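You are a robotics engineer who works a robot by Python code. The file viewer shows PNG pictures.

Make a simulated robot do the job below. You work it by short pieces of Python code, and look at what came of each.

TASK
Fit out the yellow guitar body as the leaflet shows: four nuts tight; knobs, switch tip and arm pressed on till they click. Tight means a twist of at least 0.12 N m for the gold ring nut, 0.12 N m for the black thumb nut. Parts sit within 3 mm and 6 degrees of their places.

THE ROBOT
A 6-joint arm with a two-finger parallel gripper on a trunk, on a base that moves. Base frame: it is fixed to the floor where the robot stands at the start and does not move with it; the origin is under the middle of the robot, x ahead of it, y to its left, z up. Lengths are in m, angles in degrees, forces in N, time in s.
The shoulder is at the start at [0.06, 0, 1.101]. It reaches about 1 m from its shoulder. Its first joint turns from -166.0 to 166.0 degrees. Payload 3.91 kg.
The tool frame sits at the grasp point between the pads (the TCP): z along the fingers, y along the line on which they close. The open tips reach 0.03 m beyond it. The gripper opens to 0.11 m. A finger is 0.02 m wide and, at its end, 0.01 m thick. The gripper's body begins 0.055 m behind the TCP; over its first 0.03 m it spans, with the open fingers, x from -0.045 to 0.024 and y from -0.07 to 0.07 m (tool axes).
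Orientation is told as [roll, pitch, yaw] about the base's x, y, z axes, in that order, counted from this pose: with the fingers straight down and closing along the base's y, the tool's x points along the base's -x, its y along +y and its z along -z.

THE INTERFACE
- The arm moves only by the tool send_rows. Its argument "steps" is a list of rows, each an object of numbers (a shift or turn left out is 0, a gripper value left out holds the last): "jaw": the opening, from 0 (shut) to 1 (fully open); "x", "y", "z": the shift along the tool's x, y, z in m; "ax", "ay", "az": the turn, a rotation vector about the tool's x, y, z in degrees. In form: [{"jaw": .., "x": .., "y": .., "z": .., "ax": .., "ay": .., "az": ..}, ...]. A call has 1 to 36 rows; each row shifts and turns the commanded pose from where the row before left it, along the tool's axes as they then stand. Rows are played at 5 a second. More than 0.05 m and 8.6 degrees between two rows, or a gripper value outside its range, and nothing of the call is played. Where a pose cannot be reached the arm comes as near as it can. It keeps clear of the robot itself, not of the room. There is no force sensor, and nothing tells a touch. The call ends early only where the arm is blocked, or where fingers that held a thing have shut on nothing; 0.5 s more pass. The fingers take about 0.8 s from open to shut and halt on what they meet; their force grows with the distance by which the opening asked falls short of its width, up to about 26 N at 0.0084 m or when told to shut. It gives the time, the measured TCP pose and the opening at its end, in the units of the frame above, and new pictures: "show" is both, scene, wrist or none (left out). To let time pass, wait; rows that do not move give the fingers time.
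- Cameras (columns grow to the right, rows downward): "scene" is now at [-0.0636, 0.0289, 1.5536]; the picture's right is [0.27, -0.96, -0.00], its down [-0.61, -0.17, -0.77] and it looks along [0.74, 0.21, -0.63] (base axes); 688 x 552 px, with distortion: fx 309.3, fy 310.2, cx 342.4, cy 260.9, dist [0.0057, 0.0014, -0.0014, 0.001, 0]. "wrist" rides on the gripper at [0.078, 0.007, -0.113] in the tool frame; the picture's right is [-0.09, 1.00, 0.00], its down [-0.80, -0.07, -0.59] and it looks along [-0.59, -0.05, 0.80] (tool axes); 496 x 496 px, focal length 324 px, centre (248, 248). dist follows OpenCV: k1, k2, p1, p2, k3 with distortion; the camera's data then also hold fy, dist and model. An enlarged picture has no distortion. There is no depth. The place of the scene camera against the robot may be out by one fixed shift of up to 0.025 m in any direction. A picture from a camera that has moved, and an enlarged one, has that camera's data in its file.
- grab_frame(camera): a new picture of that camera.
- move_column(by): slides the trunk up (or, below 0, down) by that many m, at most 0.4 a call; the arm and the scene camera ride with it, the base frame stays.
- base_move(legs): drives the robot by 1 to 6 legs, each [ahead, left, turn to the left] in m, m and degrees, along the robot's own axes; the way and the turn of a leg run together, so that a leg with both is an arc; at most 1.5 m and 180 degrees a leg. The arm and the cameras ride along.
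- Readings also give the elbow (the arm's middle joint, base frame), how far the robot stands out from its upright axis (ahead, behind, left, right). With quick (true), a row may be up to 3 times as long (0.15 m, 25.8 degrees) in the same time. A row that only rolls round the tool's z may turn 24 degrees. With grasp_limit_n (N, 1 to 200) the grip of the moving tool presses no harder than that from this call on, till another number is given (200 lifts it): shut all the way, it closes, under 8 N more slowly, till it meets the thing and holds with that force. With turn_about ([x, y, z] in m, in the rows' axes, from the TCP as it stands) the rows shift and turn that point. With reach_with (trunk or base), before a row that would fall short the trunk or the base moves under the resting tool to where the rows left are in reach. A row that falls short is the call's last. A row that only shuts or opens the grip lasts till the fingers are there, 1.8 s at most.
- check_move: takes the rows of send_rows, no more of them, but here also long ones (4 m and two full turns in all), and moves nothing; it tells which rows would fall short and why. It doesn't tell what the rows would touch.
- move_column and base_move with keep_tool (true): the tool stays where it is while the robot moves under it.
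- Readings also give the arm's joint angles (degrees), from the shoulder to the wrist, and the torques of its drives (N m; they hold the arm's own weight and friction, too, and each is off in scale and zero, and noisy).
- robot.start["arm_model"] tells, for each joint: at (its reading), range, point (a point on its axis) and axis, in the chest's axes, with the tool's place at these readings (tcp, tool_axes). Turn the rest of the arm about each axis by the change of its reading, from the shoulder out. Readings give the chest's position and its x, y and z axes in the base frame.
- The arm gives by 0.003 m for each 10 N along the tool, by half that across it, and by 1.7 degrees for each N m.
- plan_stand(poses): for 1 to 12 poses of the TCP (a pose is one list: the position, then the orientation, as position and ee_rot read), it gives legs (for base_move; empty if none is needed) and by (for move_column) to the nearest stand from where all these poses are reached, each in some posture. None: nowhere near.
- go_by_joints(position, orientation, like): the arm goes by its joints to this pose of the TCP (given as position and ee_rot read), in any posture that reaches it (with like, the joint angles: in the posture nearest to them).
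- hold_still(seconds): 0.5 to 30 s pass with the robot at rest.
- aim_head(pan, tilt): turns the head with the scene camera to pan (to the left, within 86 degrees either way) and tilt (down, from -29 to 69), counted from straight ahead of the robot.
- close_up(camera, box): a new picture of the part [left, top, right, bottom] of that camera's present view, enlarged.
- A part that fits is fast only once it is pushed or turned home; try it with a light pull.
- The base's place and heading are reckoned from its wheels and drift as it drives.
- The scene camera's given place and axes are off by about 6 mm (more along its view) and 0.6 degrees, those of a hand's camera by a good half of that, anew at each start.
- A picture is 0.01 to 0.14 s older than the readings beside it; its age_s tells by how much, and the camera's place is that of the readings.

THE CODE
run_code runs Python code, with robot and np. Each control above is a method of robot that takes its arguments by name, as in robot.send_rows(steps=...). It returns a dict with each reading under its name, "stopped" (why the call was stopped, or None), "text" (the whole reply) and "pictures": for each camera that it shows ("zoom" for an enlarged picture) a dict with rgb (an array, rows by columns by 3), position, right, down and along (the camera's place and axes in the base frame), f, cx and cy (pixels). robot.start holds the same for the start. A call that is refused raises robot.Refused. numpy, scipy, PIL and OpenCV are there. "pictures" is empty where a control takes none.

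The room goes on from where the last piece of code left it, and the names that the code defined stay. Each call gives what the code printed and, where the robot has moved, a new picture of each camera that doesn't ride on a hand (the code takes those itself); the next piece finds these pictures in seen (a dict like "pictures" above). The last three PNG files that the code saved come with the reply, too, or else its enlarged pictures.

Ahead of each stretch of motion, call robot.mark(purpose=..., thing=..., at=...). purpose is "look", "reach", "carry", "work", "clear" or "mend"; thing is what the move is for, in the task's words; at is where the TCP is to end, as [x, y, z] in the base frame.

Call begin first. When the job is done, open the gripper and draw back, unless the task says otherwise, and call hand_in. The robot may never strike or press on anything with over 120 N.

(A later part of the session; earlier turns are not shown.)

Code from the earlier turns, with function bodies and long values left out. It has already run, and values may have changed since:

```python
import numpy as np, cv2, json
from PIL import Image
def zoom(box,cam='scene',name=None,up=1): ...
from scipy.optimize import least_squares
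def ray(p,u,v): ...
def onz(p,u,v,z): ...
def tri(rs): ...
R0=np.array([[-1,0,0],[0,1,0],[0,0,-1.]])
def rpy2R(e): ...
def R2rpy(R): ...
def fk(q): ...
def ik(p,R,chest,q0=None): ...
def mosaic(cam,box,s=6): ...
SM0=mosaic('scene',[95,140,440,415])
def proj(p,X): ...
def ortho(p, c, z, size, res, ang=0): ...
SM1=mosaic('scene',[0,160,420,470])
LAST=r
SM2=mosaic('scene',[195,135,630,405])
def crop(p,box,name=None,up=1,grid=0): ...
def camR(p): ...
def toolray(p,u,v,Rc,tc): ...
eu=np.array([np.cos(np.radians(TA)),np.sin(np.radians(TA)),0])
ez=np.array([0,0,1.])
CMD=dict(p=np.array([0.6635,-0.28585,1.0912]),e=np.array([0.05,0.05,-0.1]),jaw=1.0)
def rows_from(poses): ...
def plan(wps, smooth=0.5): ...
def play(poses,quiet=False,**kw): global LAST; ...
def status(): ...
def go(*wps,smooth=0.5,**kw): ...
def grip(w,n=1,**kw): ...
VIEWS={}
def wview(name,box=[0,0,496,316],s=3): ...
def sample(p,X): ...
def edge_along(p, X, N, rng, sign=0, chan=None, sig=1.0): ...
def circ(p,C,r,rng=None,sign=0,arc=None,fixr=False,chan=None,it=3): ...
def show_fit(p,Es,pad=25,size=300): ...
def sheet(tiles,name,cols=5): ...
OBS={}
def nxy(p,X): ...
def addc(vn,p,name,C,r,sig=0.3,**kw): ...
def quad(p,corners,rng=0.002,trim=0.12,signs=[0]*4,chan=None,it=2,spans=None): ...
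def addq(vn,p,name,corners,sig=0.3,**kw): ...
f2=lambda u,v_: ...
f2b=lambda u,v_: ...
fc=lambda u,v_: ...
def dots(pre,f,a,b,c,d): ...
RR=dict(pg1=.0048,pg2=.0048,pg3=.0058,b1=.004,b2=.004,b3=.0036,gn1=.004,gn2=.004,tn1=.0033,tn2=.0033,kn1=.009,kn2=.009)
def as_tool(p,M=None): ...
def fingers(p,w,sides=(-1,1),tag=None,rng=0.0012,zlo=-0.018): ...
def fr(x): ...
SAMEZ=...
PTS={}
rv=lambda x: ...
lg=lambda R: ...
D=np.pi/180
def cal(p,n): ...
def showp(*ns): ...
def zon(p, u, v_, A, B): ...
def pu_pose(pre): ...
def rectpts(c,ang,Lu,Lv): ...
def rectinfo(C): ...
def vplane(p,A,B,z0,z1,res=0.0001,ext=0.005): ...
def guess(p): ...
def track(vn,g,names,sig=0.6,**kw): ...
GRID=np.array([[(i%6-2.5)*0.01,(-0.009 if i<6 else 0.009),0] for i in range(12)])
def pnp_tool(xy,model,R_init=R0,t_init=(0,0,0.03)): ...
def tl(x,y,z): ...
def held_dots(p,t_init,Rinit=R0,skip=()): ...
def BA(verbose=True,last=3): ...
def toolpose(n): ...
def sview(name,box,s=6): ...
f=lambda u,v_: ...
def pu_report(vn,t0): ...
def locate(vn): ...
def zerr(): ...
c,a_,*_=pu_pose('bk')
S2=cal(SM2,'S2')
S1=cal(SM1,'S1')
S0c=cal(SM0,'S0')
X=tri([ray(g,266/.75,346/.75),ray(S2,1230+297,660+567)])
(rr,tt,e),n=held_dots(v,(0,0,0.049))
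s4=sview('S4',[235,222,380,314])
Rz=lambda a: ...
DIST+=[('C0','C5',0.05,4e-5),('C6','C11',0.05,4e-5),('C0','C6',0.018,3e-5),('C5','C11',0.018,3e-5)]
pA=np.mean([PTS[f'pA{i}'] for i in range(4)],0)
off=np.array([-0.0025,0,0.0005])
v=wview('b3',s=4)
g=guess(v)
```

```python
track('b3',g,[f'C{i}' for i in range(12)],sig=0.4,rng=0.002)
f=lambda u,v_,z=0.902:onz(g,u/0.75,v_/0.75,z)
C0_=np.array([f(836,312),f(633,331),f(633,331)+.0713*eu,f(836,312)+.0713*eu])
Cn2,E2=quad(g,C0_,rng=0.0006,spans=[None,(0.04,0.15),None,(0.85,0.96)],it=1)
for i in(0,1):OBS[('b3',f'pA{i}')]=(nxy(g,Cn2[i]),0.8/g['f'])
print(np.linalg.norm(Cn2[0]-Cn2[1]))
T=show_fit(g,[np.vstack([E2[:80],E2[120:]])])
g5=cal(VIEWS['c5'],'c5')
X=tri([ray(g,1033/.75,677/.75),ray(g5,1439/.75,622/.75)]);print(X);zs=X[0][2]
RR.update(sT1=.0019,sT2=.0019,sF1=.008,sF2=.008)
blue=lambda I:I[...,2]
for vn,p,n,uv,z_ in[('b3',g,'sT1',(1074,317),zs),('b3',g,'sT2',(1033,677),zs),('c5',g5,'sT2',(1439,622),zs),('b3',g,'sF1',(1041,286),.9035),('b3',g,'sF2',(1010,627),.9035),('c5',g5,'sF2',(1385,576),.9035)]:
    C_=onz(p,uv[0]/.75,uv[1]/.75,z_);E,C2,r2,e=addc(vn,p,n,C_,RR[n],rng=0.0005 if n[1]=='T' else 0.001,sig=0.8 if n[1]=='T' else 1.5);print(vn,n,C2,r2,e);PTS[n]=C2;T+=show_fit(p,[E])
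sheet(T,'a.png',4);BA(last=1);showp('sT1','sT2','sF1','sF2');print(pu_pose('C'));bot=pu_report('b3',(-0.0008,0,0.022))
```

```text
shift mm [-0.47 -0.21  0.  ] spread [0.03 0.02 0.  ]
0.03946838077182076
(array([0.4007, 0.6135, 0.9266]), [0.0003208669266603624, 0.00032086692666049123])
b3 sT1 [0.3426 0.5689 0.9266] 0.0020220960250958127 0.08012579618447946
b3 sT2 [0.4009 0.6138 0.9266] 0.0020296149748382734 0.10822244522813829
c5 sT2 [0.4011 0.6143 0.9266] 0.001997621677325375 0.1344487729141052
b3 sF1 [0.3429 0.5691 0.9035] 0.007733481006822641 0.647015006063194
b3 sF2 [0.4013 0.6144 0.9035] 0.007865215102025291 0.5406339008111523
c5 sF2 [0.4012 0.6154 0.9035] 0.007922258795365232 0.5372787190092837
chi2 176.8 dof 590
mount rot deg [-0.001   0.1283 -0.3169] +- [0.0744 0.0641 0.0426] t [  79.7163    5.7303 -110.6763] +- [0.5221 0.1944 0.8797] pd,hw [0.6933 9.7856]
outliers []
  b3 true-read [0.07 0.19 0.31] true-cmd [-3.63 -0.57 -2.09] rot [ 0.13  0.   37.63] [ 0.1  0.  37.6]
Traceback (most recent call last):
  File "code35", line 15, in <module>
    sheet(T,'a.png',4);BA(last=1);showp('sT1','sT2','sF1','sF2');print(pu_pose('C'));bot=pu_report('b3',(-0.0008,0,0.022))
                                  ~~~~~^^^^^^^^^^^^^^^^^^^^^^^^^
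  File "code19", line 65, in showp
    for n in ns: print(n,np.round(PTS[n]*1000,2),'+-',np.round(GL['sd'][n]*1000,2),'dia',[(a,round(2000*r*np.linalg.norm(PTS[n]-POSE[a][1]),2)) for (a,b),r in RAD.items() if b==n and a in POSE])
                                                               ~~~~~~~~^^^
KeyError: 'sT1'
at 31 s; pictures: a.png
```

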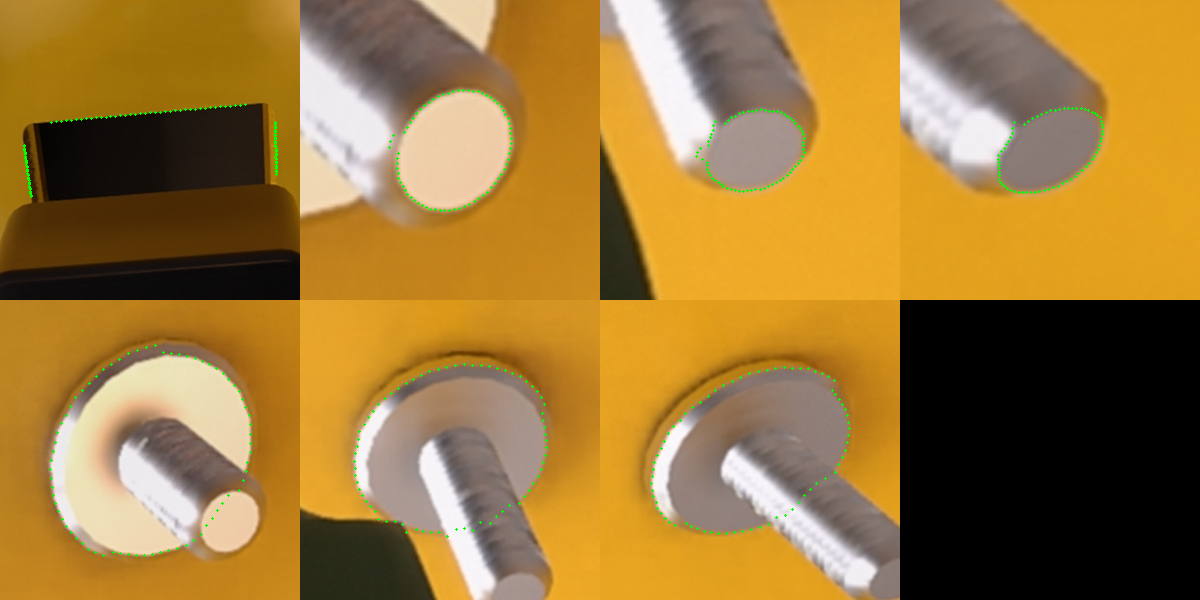

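```python
for k in [k for k in OBS if k[1][:2]=='sF']:OBS.pop(k)
SAMEZ.append((['sT1','sT2'],5e-5));RR.update(sT1=.002,sT2=.002)
BA(last=1);showp('sT1','sT2');print(pu_pose('C'));bot=pu_report('b3',(-0.0008,0,0.022))
pA=np.mean([PTS[f'pA{i}'] for i in range(4)],0)
d=pA+0.003*ez-bot;print(d)
assert np.abs(d[:2]).max()<0.004
go(dict(d=d,e=[-0.1,0.0,38.0],v=0.06),smooth=0.4)
def body_view(vn,names,box=[0,60,496,310],s=3):
    v=wview(vn,box,s);g=guess(v);H,W=g['rgb'].shape[:2]
    ok=[n for n in names if (lambda q:20<q[0]<W-20 and 20<q[1]<H-20)(proj(g,PTS[n]))]
    track(vn,g,[n for n in ok if n[0] in 'CK'],sig=0.35,rng=0.002);g=locate(vn)
    rest=[n for n in ok if n[0] not in 'CK']
    if rest: track(vn,g,rest,sig=0.6,rng=0.0005);g=locate(vn)
    return g
CD=[f'C{i}' for i in range(12)]
g=body_view('b4',CD+['sT1','sT2']);bot=pu_report('b4',(-0.0008,0,0.022));Image.fromarray(g['rgb']).save('a.png')
```

```text
chi2 176.7 dof 590
mount rot deg [-0.0013  0.1284 -0.317 ] +- [0.0745 0.0641 0.0426] t [  79.7169    5.7301 -110.6759] +- [0.5222 0.1944 0.8797] pd,hw [0.6933 9.7856]
outliers []
  b3 true-read [0.07 0.2  0.31] true-cmd [-3.63 -0.57 -2.09] rot [ 0.13  0.   37.63] [ 0.1  0.  37.6]
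sT1 [342.7  569.23 926.4 ] +- [0.49 0.48 1.06] dia [('b3', 4.06)]
sT2 [401.08 614.33 926.4 ] +- [0.5  0.59 1.05] dia [('b3', 4.07), ('c5', 4.0)]
(array([0.4626, 0.4741, 0.9131]), 37.8244268304988, 0.009997122328640055, 0.017988992388391443)
bottom [407.2204 545.2715 944.2677] rpy [ 0.3073 -0.3668 37.5937] [-0.8383 -0.1104 21.8407] 0.25720428384520483
pA (array([407.97, 545.4 , 902.04]), 37.75, 37.73, 71.32, 39.44)
pB (array([463.12, 474.18, 902.04]), 37.84, 37.89, 71.39, 39.2)
[ 0.0007  0.0001 -0.0392]
t 32.2 pos [0.4069, 0.5438, 0.9544] err mm [-4.  -1.5 -0.9] rot [0.0, 0.1, 38.1] cmd [-0.1  0.  38. ] w 0.0378 
   q [-83.6, 55.5, 0.0, 64.8, 0.1, 59.6, 45.5] tau [0.55, -38.75, 1.02, -6.53, -1.04, -0.24, 0.03] chest z 1.1004
shift mm [-0.97 -0.61  0.  ] spread [0.06 0.03 0.  ]
b4 tcp [407.77 544.48 954.69] true-read [0.47 0.37 0.29] true-cmd [-3.08 -0.82 -0.59] rot [ 0.04  0.05 38.02] maxres 0.9
shift mm [-0.14 -0.16  0.  ] spread [0.05 0.04 0.  ]
b4 tcp [407.83 544.52 954.75] true-read [0.52 0.41 0.36] true-cmd [-3.02 -0.77 -0.52] rot [ 0.06  0.07 37.98] maxres 1.4
bottom [408.6142 545.1283 906.5571] rpy [ 0.2417 -0.3734 37.9471] [-0.849  -0.1367 21.896 ] 0.293255800278294
pA (array([407.97, 545.4 , 902.04]), 37.75, 37.73, 71.32, 39.44)
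pB (array([463.12, 474.18, 902.04]), 37.84, 37.89, 71.39, 39.2)
at 32 s; pictures: scene, a.png
```

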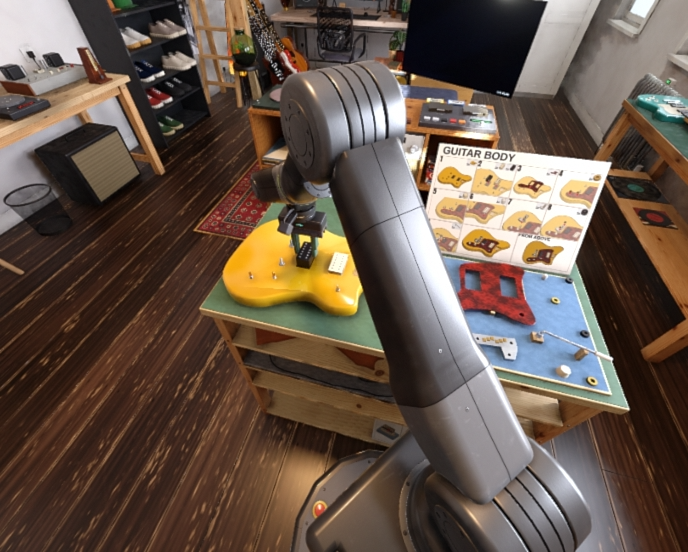

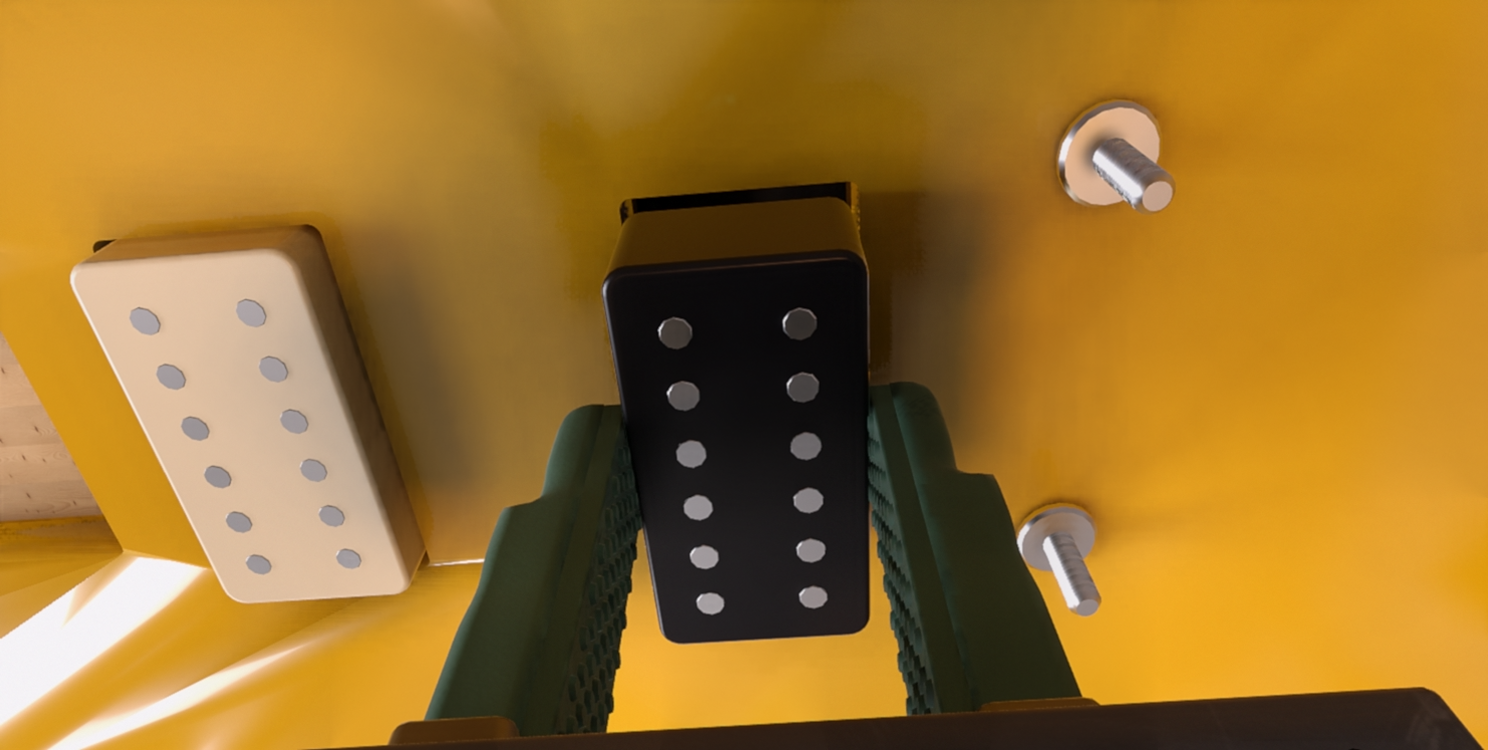

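```python
go(dict(d=[-0.0005,0.0003,-0.002],yaw=37.85,v=0.01),dict(d=[0,0,-0.007],v=0.02),smooth=0.2)
if zerr()<2.0:
    go(dict(d=[0,0,-0.0128],v=0.025),smooth=0.3)
g=body_view('b5',CD+['sT1','sT2']);bot=pu_report('b5',(-0.0008,0,0.022));Image.fromarray(g['rgb']).save('a.png')
```

```text
t 33.3 pos [0.4061, 0.545, 0.9448] err mm [-4.3 -0.6 -1.5] rot [0.0, 0.0, 38.1] cmd [-0.1   0.   37.85] w 0.0378 
   q [-83.7, 56.2, 0.0, 64.9, 0.1, 58.8, 45.7] tau [-0.48, -38.09, 1.22, -6.0, -1.02, -0.16, -0.01] chest z 1.1004
t 34.5 pos [0.409, 0.5449, 0.935] err mm [-1.4 -0.7  1.5] rot [0.0, 0.1, 38.1] cmd [-0.1   0.   37.85] w 0.0378 
   q [-83.6, 57.3, 0.0, 64.9, 0.1, 57.7, 45.5] tau [0.67, -34.06, 0.85, -5.48, -0.56, -0.16, -0.06] chest z 1.1005
shift mm [ 1.59 -0.26  0.  ] spread [0.05 0.04 0.  ]
b5 tcp [407.5  545.24 935.05] true-read [-0.73  0.42  0.14] true-cmd [-2.85 -0.35  1.58] rot [ 0.02  0.09 38.01] maxres 1.5
shift mm [-0.13 -0.28  0.  ] spread [0.1  0.01 0.  ]
b5 tcp [407.5  545.29 935.2 ] true-read [-0.72  0.48  0.29] true-cmd [-2.85 -0.3   1.73] rot [ 0.06  0.11 37.96] maxres 2.0
bottom [408.2606 545.8851 886.9974] rpy [ 0.2377 -0.3332 37.9349] [-0.8517 -0.1333 21.9027] 0.2941376404635742
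pA (array([407.97, 545.4 , 902.04]), 37.75, 37.73, 71.32, 39.44)
pB (array([463.12, 474.18, 902.04]), 37.84, 37.89, 71.39, 39.2)
at 35 s; pictures: scene, a.png
```

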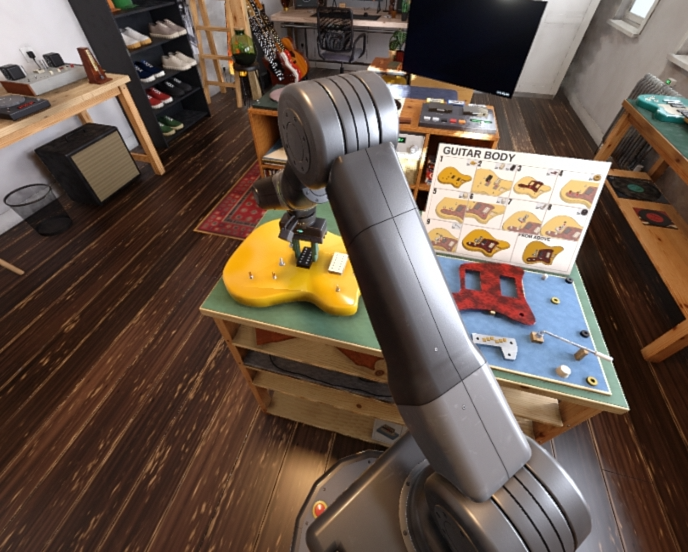

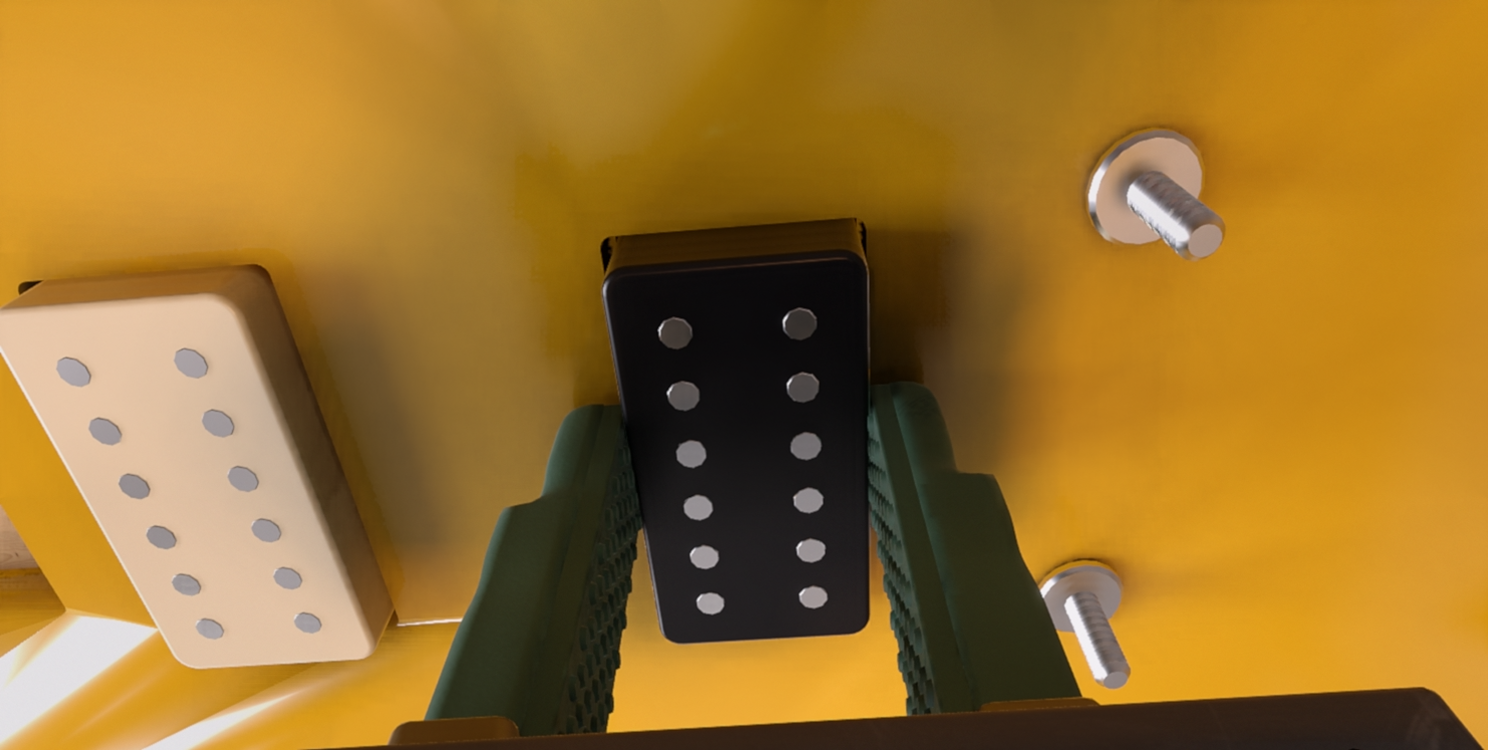

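```python
BA(last=1);showp('pg1','pg2','pg3')
TA=37.75;eu=np.array([np.cos(TA*D),np.sin(TA*D),0]);ev=np.array([-eu[1],eu[0],0])
S2=cal(SM2,'S2');S1=cal(SM1,'S1');S0c=cal(SM0,'S0')
zp=PTS['pg2'][2];cen=(PTS['pg2']+PTS['wA2'])/2-0.01*ev
im,fo_=ortho(S2,cen,zp,(0.36,0.28),0.00025,TA)
I=im.astype(int);m=((I[...,0]-I[...,2]>22)&(I[...,0]>1.6*I[...,1])).astype(np.uint8);m=cv2.morphologyEx(m,cv2.MORPH_CLOSE,np.ones((5,5),np.uint8))
n,lab,st,ce=cv2.connectedComponentsWithStats(m);k=1+st[1:,4].argmax();m=(lab==k).astype(np.uint8);print('area cm2',m.sum()*0.025**2,'com px',ce[k],fo_(*ce[k]))
PGm=m;PGim=im.copy();PGcom=fo_(*ce[k])
cs,_=cv2.findContours(m,cv2.RETR_LIST,cv2.CHAIN_APPROX_NONE);o=im.copy();cv2.drawContours(o,cs,-1,(0,255,0),1);cv2.circle(o,tuple(int(x) for x in ce[k]),6,(255,255,0),-1)
Image.fromarray(o).save('a.png')
ims=[crop(SM2,[120+x-45,460+y-45,120+x+45,460+y+45],up=4) for x,y in[(208,383),(348,383),(729,458),(392,301)]]
Image.fromarray(np.hstack([np.array(i) for i in ims])).save('b.png')
crop(VIEWS['b1'],[0,700,900,948],'c.png',1.6)
```

```text
chi2 193.0 dof 658
mount rot deg [-0.0186  0.1167 -0.3214] +- [0.0694 0.0618 0.0406] t [  79.7571    5.7683 -110.6718] +- [0.519  0.1877 0.8791] pd,hw [0.7001 9.7898]
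outliers []
  b5 true-read [-1.48  0.26  0.09] true-cmd [-2.83 -0.44  1.61] rot [ 0.03  0.11 38.03] [ 0.   0.1 38.1]
pg1 [573.69 253.45 883.02] +- [0.54 0.4  0.98] dia [('S0', 9.16), ('S1', 9.24), ('S2', 9.25), ('b1', 9.3)]
pg2 [621.03 216.71 883.04] +- [0.57 0.39 0.98] dia [('S0', 9.14), ('S1', 9.22), ('S2', 9.26)]
pg3 [726.4   83.47 883.36] +- [0.51 0.36 0.94] dia [('S0', 11.35), ('S1', 11.27), ('S2', 11.41), ('c1', 11.6), ('c3', 11.53)]
area cm2 295.13312500000006 com px [851.2526 593.9486] [0.7137 0.1845 0.883 ]
at 35 s; pictures: a.png, b.png, c.png
```

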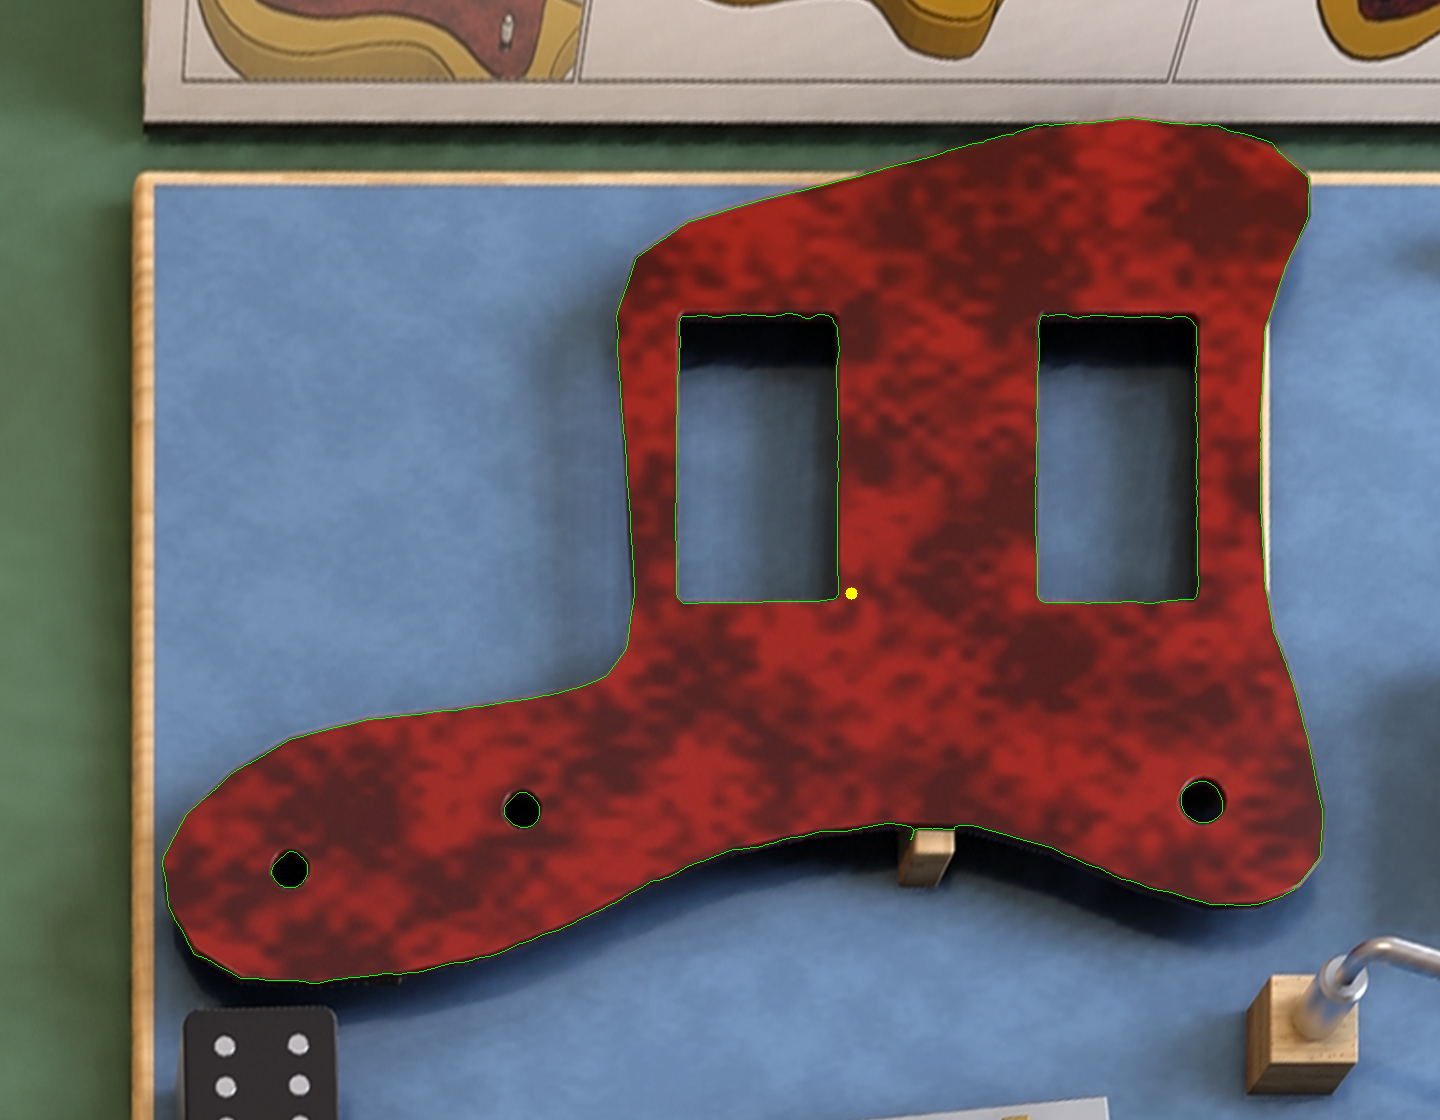

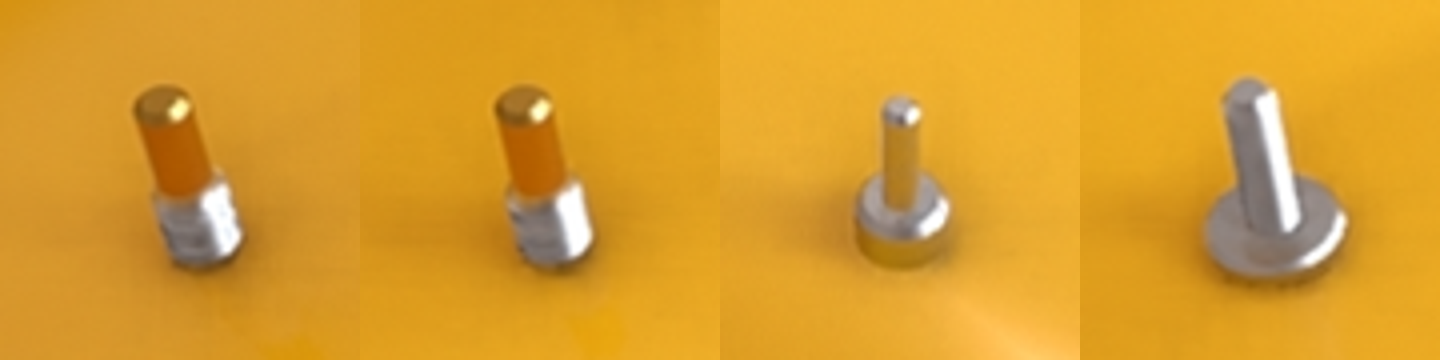

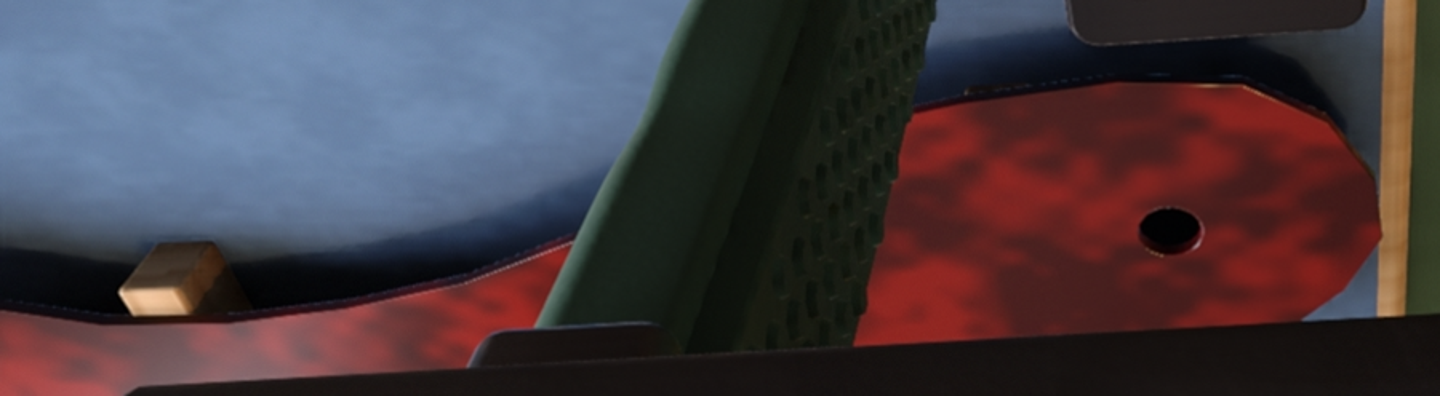

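```python
def release(w,thing,up=0.002,n=3):
    robot.mark(purpose='clear',thing=thing,at=(CMD['p']+0.04*ez).tolist())
    play(np.array([np.r_[CMD['p']+up*ez,CMD['e'],w/0.11]]*n),quiet=True);print('opened to',LAST['grip_width'])
release(0.056,'black pickup')
G=fo_(938,545);print(G);off=np.array([-0.0025,0,0.0])
robot.mark(purpose='reach',thing='pickguard',at=[float(G[0]),float(G[1]),0.909])
go(dict(d=0.055*ez,v=0.12),dict(p=np.array([G[0],G[1],1.01])-off-0.015*eu+0.012*ev,e=[0,-0.1,TA],w=0.068),smooth=0.5)
v=wview('g1',s=4); crop(v,[0,0,1984,1264],'a.png',0.75);g=guess(v)
s5=sview('S5',[235,222,380,314]);crop(s5,[0,0,870,552],'b.png',1.5)
```

```text
opened to 0.0565
[0.7367 0.1749 0.883 ]
t 39.6 pos [0.7182, 0.1766, 1.0094] err mm [-1.8  1.4 -0.6] rot [0.0, 0.2, 38.1] cmd [ 0.   -0.1  37.75] w 0.0664 
   q [-35.3, 39.2, 0.0, 86.4, 0.0, 54.4, -2.8] tau [0.27, -28.57, 1.09, -5.52, -0.88, -0.19, 0.01] chest z 1.0997
at 40 s; pictures: scene, a.png, b.png
```

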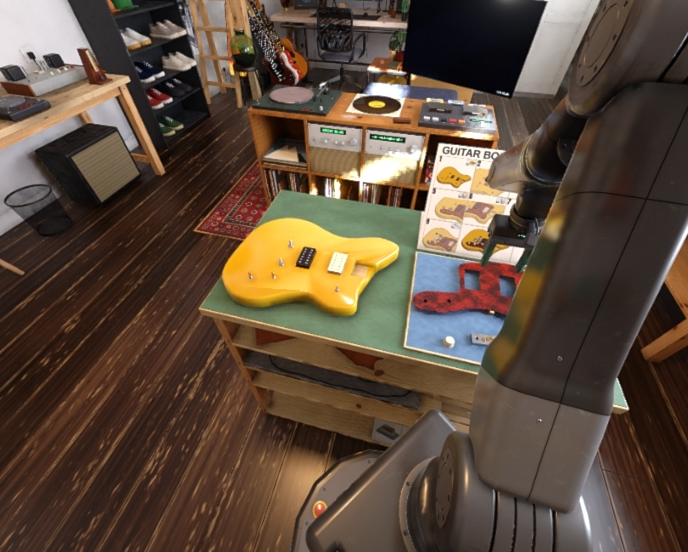

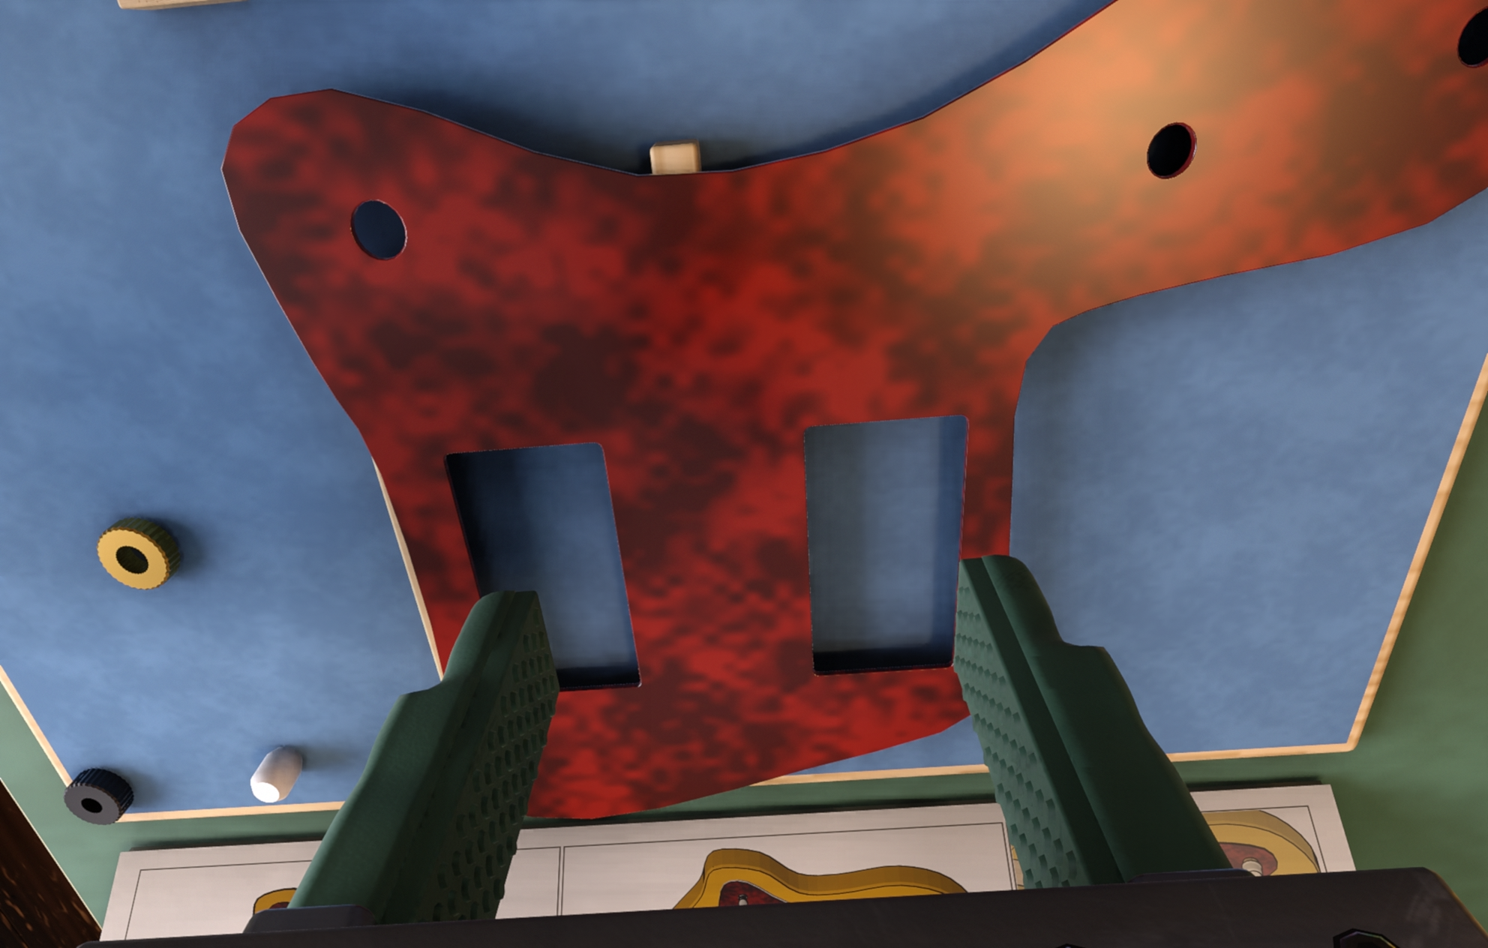

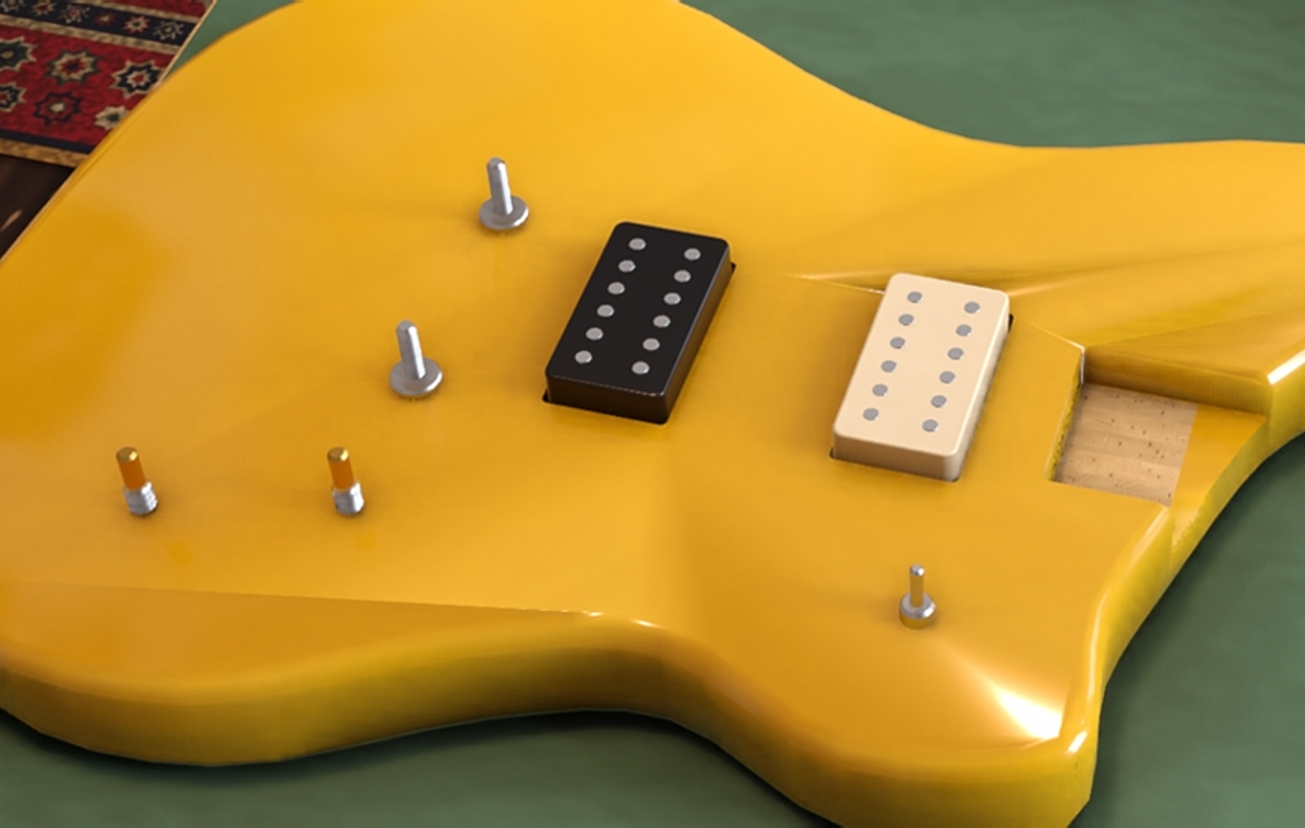

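```python
track('g1',g,['pg2','pg3','gn1','tn2'],sig=0.7,rng=0.002);g=locate('g1')
T=[]
E,Cn=addq('g1',g,'wA',[PTS[f'wA{i}'] for i in range(4)],sig=1.0,rng=0.0005,spans=[None,None,None,(0.55,0.92)]);T+=show_fit(g,[E]);print(rectinfo(Cn))
E,Cn=addq('g1',g,'wB',[PTS[f'wB{i}'] for i in range(4)],sig=1.0,rng=0.0005,spans=[None,(0.08,0.5),(0.5,0.92),None]);T+=show_fit(g,[E]);print(rectinfo(Cn))
g1c=cal(VIEWS['c1'],'c1')
X=tri([ray(g,265/.75,790/.75),ray(g1c,844,812),ray(S2,1230+864,660+177)]);print(X);PTS['tip']=X[0];RR['tip']=0.004
for n,p in(('g1',g),('c1',g1c)):
    E,*o=addc(n,p,'tip',X[0],0.004,rng=0.0007,sign=-1,sig=1.0);print(o);T+=show_fit(p,[E])
KD=[f'K{i}' for i in range(12)]
for i in range(12): PTS[f'K{i}']=np.array([0.4081,0.5458,0.9132])+Rz(37.9)@GRID[i]
SAMEZ.append((KD+['C0','C11'],7e-5));DIST+=[('K0','K5',0.05,4e-5),('K6','K11',0.05,4e-5),('K0','K6',0.018,3e-5),('K5','K11',0.018,3e-5)]
track('S5',s5,CD,sig=0.35,rng=0.002);track('S5',s5,KD,sig=0.25,rng=0.002)
BA(last=1);print(pu_pose('C'),pu_pose('K'));showp('tip','gn1','tn2')
sheet(T,'a.png',4)
g=cal(VIEWS['g1'],'g1')
Image.fromarray(vplane(g,PTS['wA3'],PTS['wA2'],0.874,0.89,res=0.00004)).point(lambda v:int(255*(v/255)**0.5)).save('b.png')
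def frame2(A,B):
    ev_=(A-B)*[1,1,0];ev_/=np.linalg.norm(ev_);return (A+B)/2,np.array([[ev_[1],-ev_[0],0],ev_,ez]).T
mean=lambda pre:np.mean([PTS[f'{pre}{i}'] for i in range(4)],0)
oP,RP=frame2(mean('wA'),mean('wB'));oB,RB=frame2(mean('pA'),mean('pB'));print(oP,lg(RP)/D,oB,lg(RB)/D)
for n in('pg1','pg2','pg3','wA0','wA1','wA2','wA3','wB0','wB1','wB2','wB3'):print(n,RP.T@(PTS[n]-oP)*1000)
for n in('sT1','sT2'):print(n,RB.T@(PTS[n]-oB)*1000)
```

```text
shift mm [-0.83  0.77  0.  ] spread [0.2 0.1 0. ]
g1 tcp [ 718.88  175.94 1009.3 ] true-read [ 0.2  -0.4  -0.09] true-cmd [-1.11  0.77 -0.7 ] rot [-0.05  0.15 38.03] maxres 1.5
(array([726.55, 223.92, 883.01]), 37.77, 37.83, 72.15, 40.43)
(array([781.75, 152.68, 882.93]), 37.49, 37.59, 72.05, 40.18)
(array([0.8921, 0.1116, 0.8883]), [0.0002837355008980217, 0.00042705181615828507, 0.0001450457237657267])
[array([0.8925, 0.1118, 0.8883]), 0.004061247553228399, 0.12397724134230229]
[array([0.8932, 0.1111, 0.8883]), 0.004122091301632682, 0.283411677698017]
shift mm [ 0.46 -0.71  0.  ] spread [0.06 0.06 0.  ]
shift mm [ 0.67 -1.08  0.  ] spread [0.03 0.07 0.  ]
chi2 212.1 dof 719
mount rot deg [-0.0162  0.1017 -0.3248] +- [0.0632 0.0572 0.0384] t [  79.7553    5.812  -110.6916] +- [0.5144 0.174  0.878 ] pd,hw [0.7058 9.7935]
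outliers []
  g1 true-read [ 0.58 -0.56  0.09] true-cmd [-1.22  0.87 -0.51] rot [-0.03  0.16 38.04] [ 0.   0.2 38.1]
(array([0.4626, 0.4741, 0.9131]), 37.87158004796586, 0.00999754972897066, 0.017998040681117895) (array([0.4084, 0.5453, 0.9131]), 37.97620570904515, 0.010001529403767013, 0.017990756032061784)
tip [893.92 111.79 887.06] +- [0.74 0.43 1.08] dia [('g1', 8.17), ('c1', 8.28)]
gn1 [843.11  55.14 876.57] +- [0.54 0.38 0.94] dia [('S0', 7.99), ('S1', 8.17), ('S2', 8.17), ('c1', 8.26), ('c2', 8.42), ('c3', 8.33), ('g1', 8.28)]
tn2 [939.99  65.33 878.17] +- [0.62 0.42 0.95] dia [('S0', 5.96), ('S1', 6.12), ('S2', 6.19), ('c1', 6.21), ('g1', 6.24)]
[0.7541 0.1885 0.883 ] [ 0.      0.     37.8003] [0.4356 0.5096 0.902 ] [-0.      0.     37.7591]
pg1 [-102.7214  162.0144    0.0554]
pg2 [-87.9435 104.0488   0.2012]
pg3 [-86.1609 -65.9393   0.3224]
wA0 [-36.0822  65.5168  -0.094 ]
wA1 [-36.0665  24.8074   0.1333]
wA2 [36.1989 24.9754  0.0266]
wA3 [35.9498 65.0123  0.1931]
wB0 [-35.818  -25.0109  -0.6338]
wB1 [-36.2995 -64.9974   0.3596]
wB2 [ 35.8488 -65.0755   0.2378]
wB3 [ 36.2687 -25.228   -0.2225]
sT1 [-36.9737 103.9501  23.8828]
sT2 [ 36.9856 103.9711  23.8851]
at 40 s; pictures: a.png, b.png
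```

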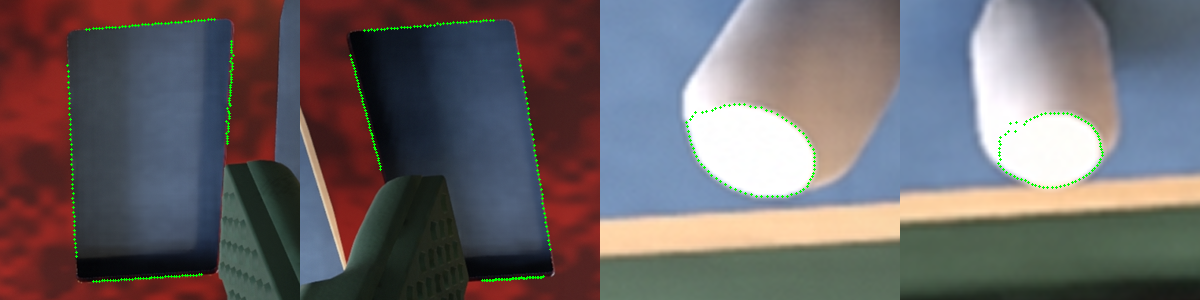

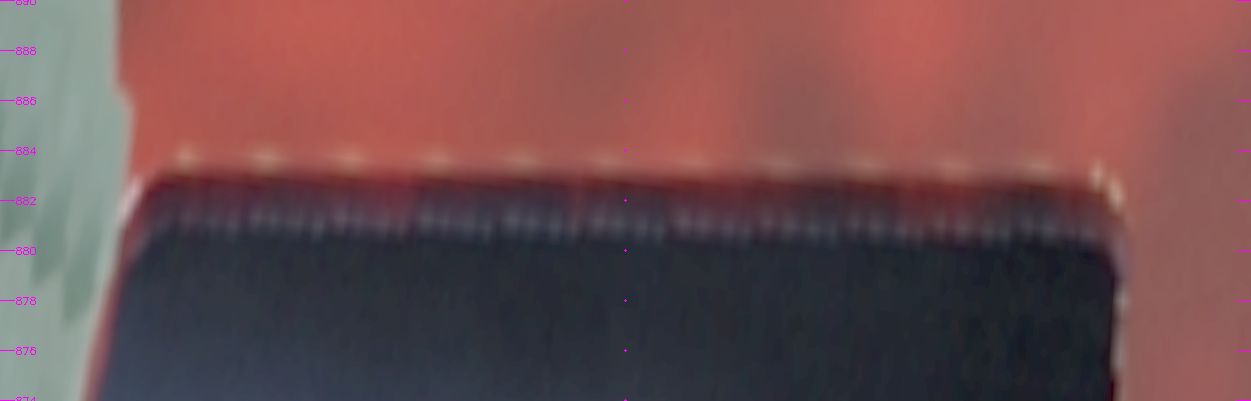

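```python
oP[2]=0.8832;PGref=(cal(VIEWS['g1'],'g1'),oP.copy(),RP.copy())
G=oP+RP@[-0.0215,0,0];off=np.array([-0.0018,0.0005,0.0])
go(dict(p=np.array([G[0],G[1],0.94])-off,e=[0,-0.2,37.55],v=0.13),dict(p=np.array([G[0],G[1],0.9088])-off,v=0.06),smooth=0.4)
v=wview('g2',s=3); crop(v,[0,0,1488,948],'a.png',0.75);g=guess(v)
# plate points with full texture around them
dist_=cv2.distanceTransform(PGm,cv2.DIST_L2,5)*0.25
gy,gx=np.mgrid[40:1120:44,40:1440:44];ok=dist_[gy,gx]>11.5
PGP=(fo_(gx[ok],gy[ok])-oP)@RP;PGP[:,2]=0
def patch(p,o,R,c,h,res=0.0002):
    s=np.arange(-h,h+1)*res;X=o+(c+np.stack([*np.meshgrid(s,s,indexing='ij'),np.zeros((len(s),)*2)],-1))@R.T
    uv=proj(p,X);H,W=p['rgb'].shape[:2]
    if uv.min()<1 or uv[...,0].max()>W-2 or uv[...,1].max()>H-2: return None
    I=sample(p,X);I=I[...,0]-I[...,1]
    return (cv2.GaussianBlur(I,(0,0),1.5)-cv2.GaussianBlur(I,(0,0),12)).astype(np.float32)
def plate_match(p,o,R,srch=15,ref=None,thr=0.9):
    ref=ref or PGref;M=[];XY=[]
    for c in PGP:
        a=patch(ref[0],ref[1],ref[2],c,38+srch);b=patch(p,o,R,c,38+srch)
        if a is None or b is None: continue
        s=cv2.matchTemplate(b,a[srch:-srch,srch:-srch],cv2.TM_CCOEFF_NORMED);i,j=np.unravel_index(s.argmax(),s.shape)
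        if s.max()<thr or min(i,j)==0 or max(i,j)==2*srch: continue
        q=lambda a,b,c:0.5*(a-c)/(a-2*b+c)
        d=np.array([i-srch+q(*s[i-1:i+2,j]),j-srch+q(*s[i,j-1:j+2]),0])*0.0002
        M.append(c);XY.append(nxy(p,o+R@(c+d)))
    return np.array(M),np.array(XY)
def plate_pose(pics,o,R,refs=None,it=2,srch=15):
    for k in range(it):
        ms=[plate_match(p,o,R,srch if k==0 else 6,None if refs is None else refs[i]) for i,p in enumerate(pics)]
        def F(x):
            return np.concatenate([((np.array([nxy(p,X) for X in x[3:]+M@(R@rv(x[:3])).T])-XY)*p['f']).ravel() for p,(M,XY) in zip(pics,ms) if len(M)])
        r=least_squares(F,np.r_[0,0,0,o],x_scale=1e-3,loss='soft_l1',f_scale=0.5);R=R@rv(r.x[:3]);o=r.x[3:]
    print('plate n',[len(m[0]) for m in ms],'rms px',round(np.sqrt(np.mean(r.fun**2)),2));return o,R
Rt=rpy2R(v['rot'])
ot,Rtp=plate_pose([as_tool(v)],Rt.T@(oP-v['tcp']),Rt.T@RP);print(ot*1000,lg(R0.T@Rtp)/D)
```

```text
t 41.4 pos [0.7375, 0.175, 0.9084] err mm [-1.4  0.2 -0.4] rot [0.1, 0.2, 37.6] cmd [ 0.   -0.2  37.55] w 0.0664 
   q [-34.1, 50.9, 0.0, 86.1, 0.0, 43.2, -3.5] tau [0.99, -32.08, 1.22, -5.61, -0.8, -0.13, -0.08] chest z 1.0997
plate n [63] rms px 0.2
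[-22.8921   0.1551  25.0763] [ 0.08   -0.2342  0.2731]
at 41 s; pictures: scene, a.png
```

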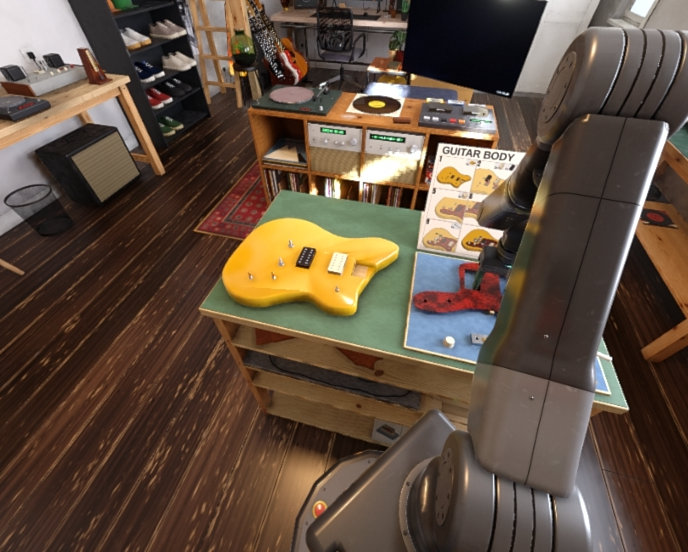

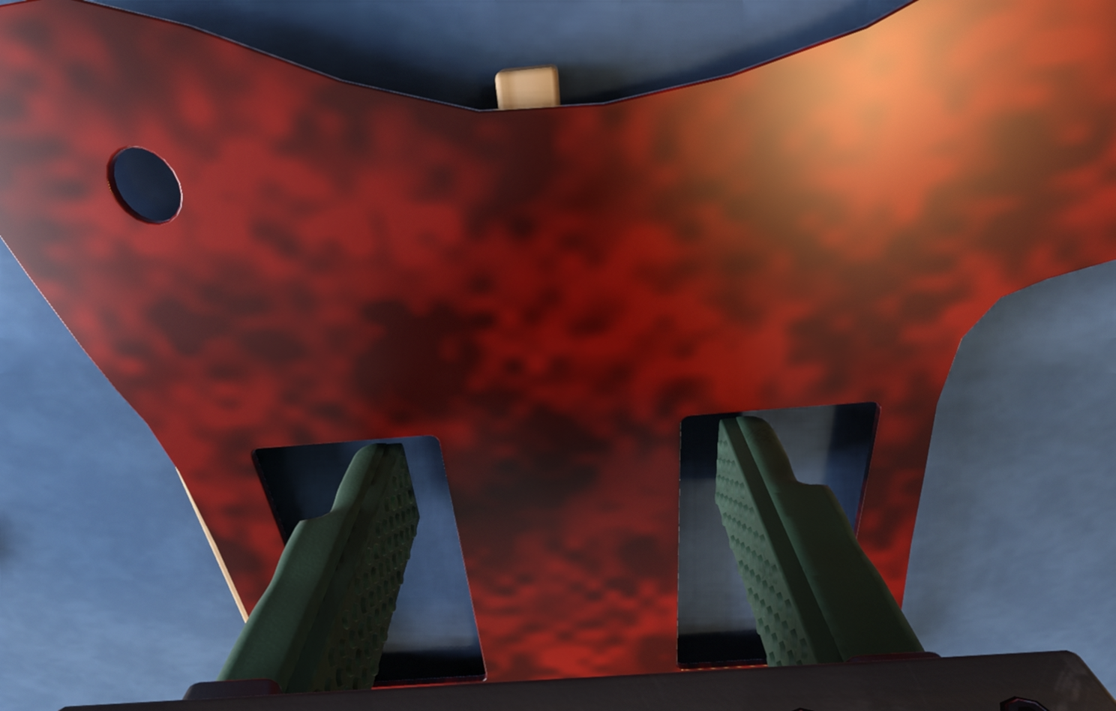

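```python
grip(0)
assert 0.046<LAST['grip_width']<0.052
T_=oB+RB@[-0.0229,0,0];off=np.array([-0.003,-0.0004,-0.0005])
robot.mark(purpose='carry',thing='pickguard',at=[float(T_[0]),float(T_[1]),0.944])
go(dict(d=0.09*ez-0.004*eu,v=0.09),dict(p=np.array([T_[0],T_[1],0.995])-off,e=[0.0,-0.1,37.7],v=0.16),smooth=0.8)
v=wview('g3',s=3); crop(v,[0,0,1488,948],'a.png',0.75);g=guess(v)
ot,Rtp=plate_pose([as_tool(v)],ot,Rtp);print(ot*1000,lg(R0.T@Rtp)/D)
s6=sview('S6',[225,195,385,315]);crop(s6,[0,0,960,720],'b.png',1.3)
```

```text
t 42.4 pos [0.7374, 0.1749, 0.9087] err mm [-1.5  0.1 -0.1] rot [0.1, 0.0, 37.5] cmd [ 0.   -0.2  37.55] w 0.0487 
   q [-34.0, 50.7, 0.0, 86.3, 0.1, 42.8, -3.7] tau [0.57, -31.92, 1.29, -5.11, -0.54, 0.05, -0.13] chest z 1.0997
t 48.2 pos [0.4182, 0.4959, 0.9964] err mm [-2.3 -0.1  0.9] rot [0.0, 0.0, 37.5] cmd [ 0.  -0.1 37.7] w 0.0487 
   q [-82.0, 47.3, 0.0, 73.4, -0.1, 59.0, 44.4] tau [0.74, -33.32, 1.07, -7.01, -0.85, -0.16, -0.02] chest z 1.1023
plate n [63] rms px 0.24
[-22.8727   0.0683  25.3642] [-0.0994  0.1911  0.2765]
at 48 s; pictures: scene, a.png, b.png
```

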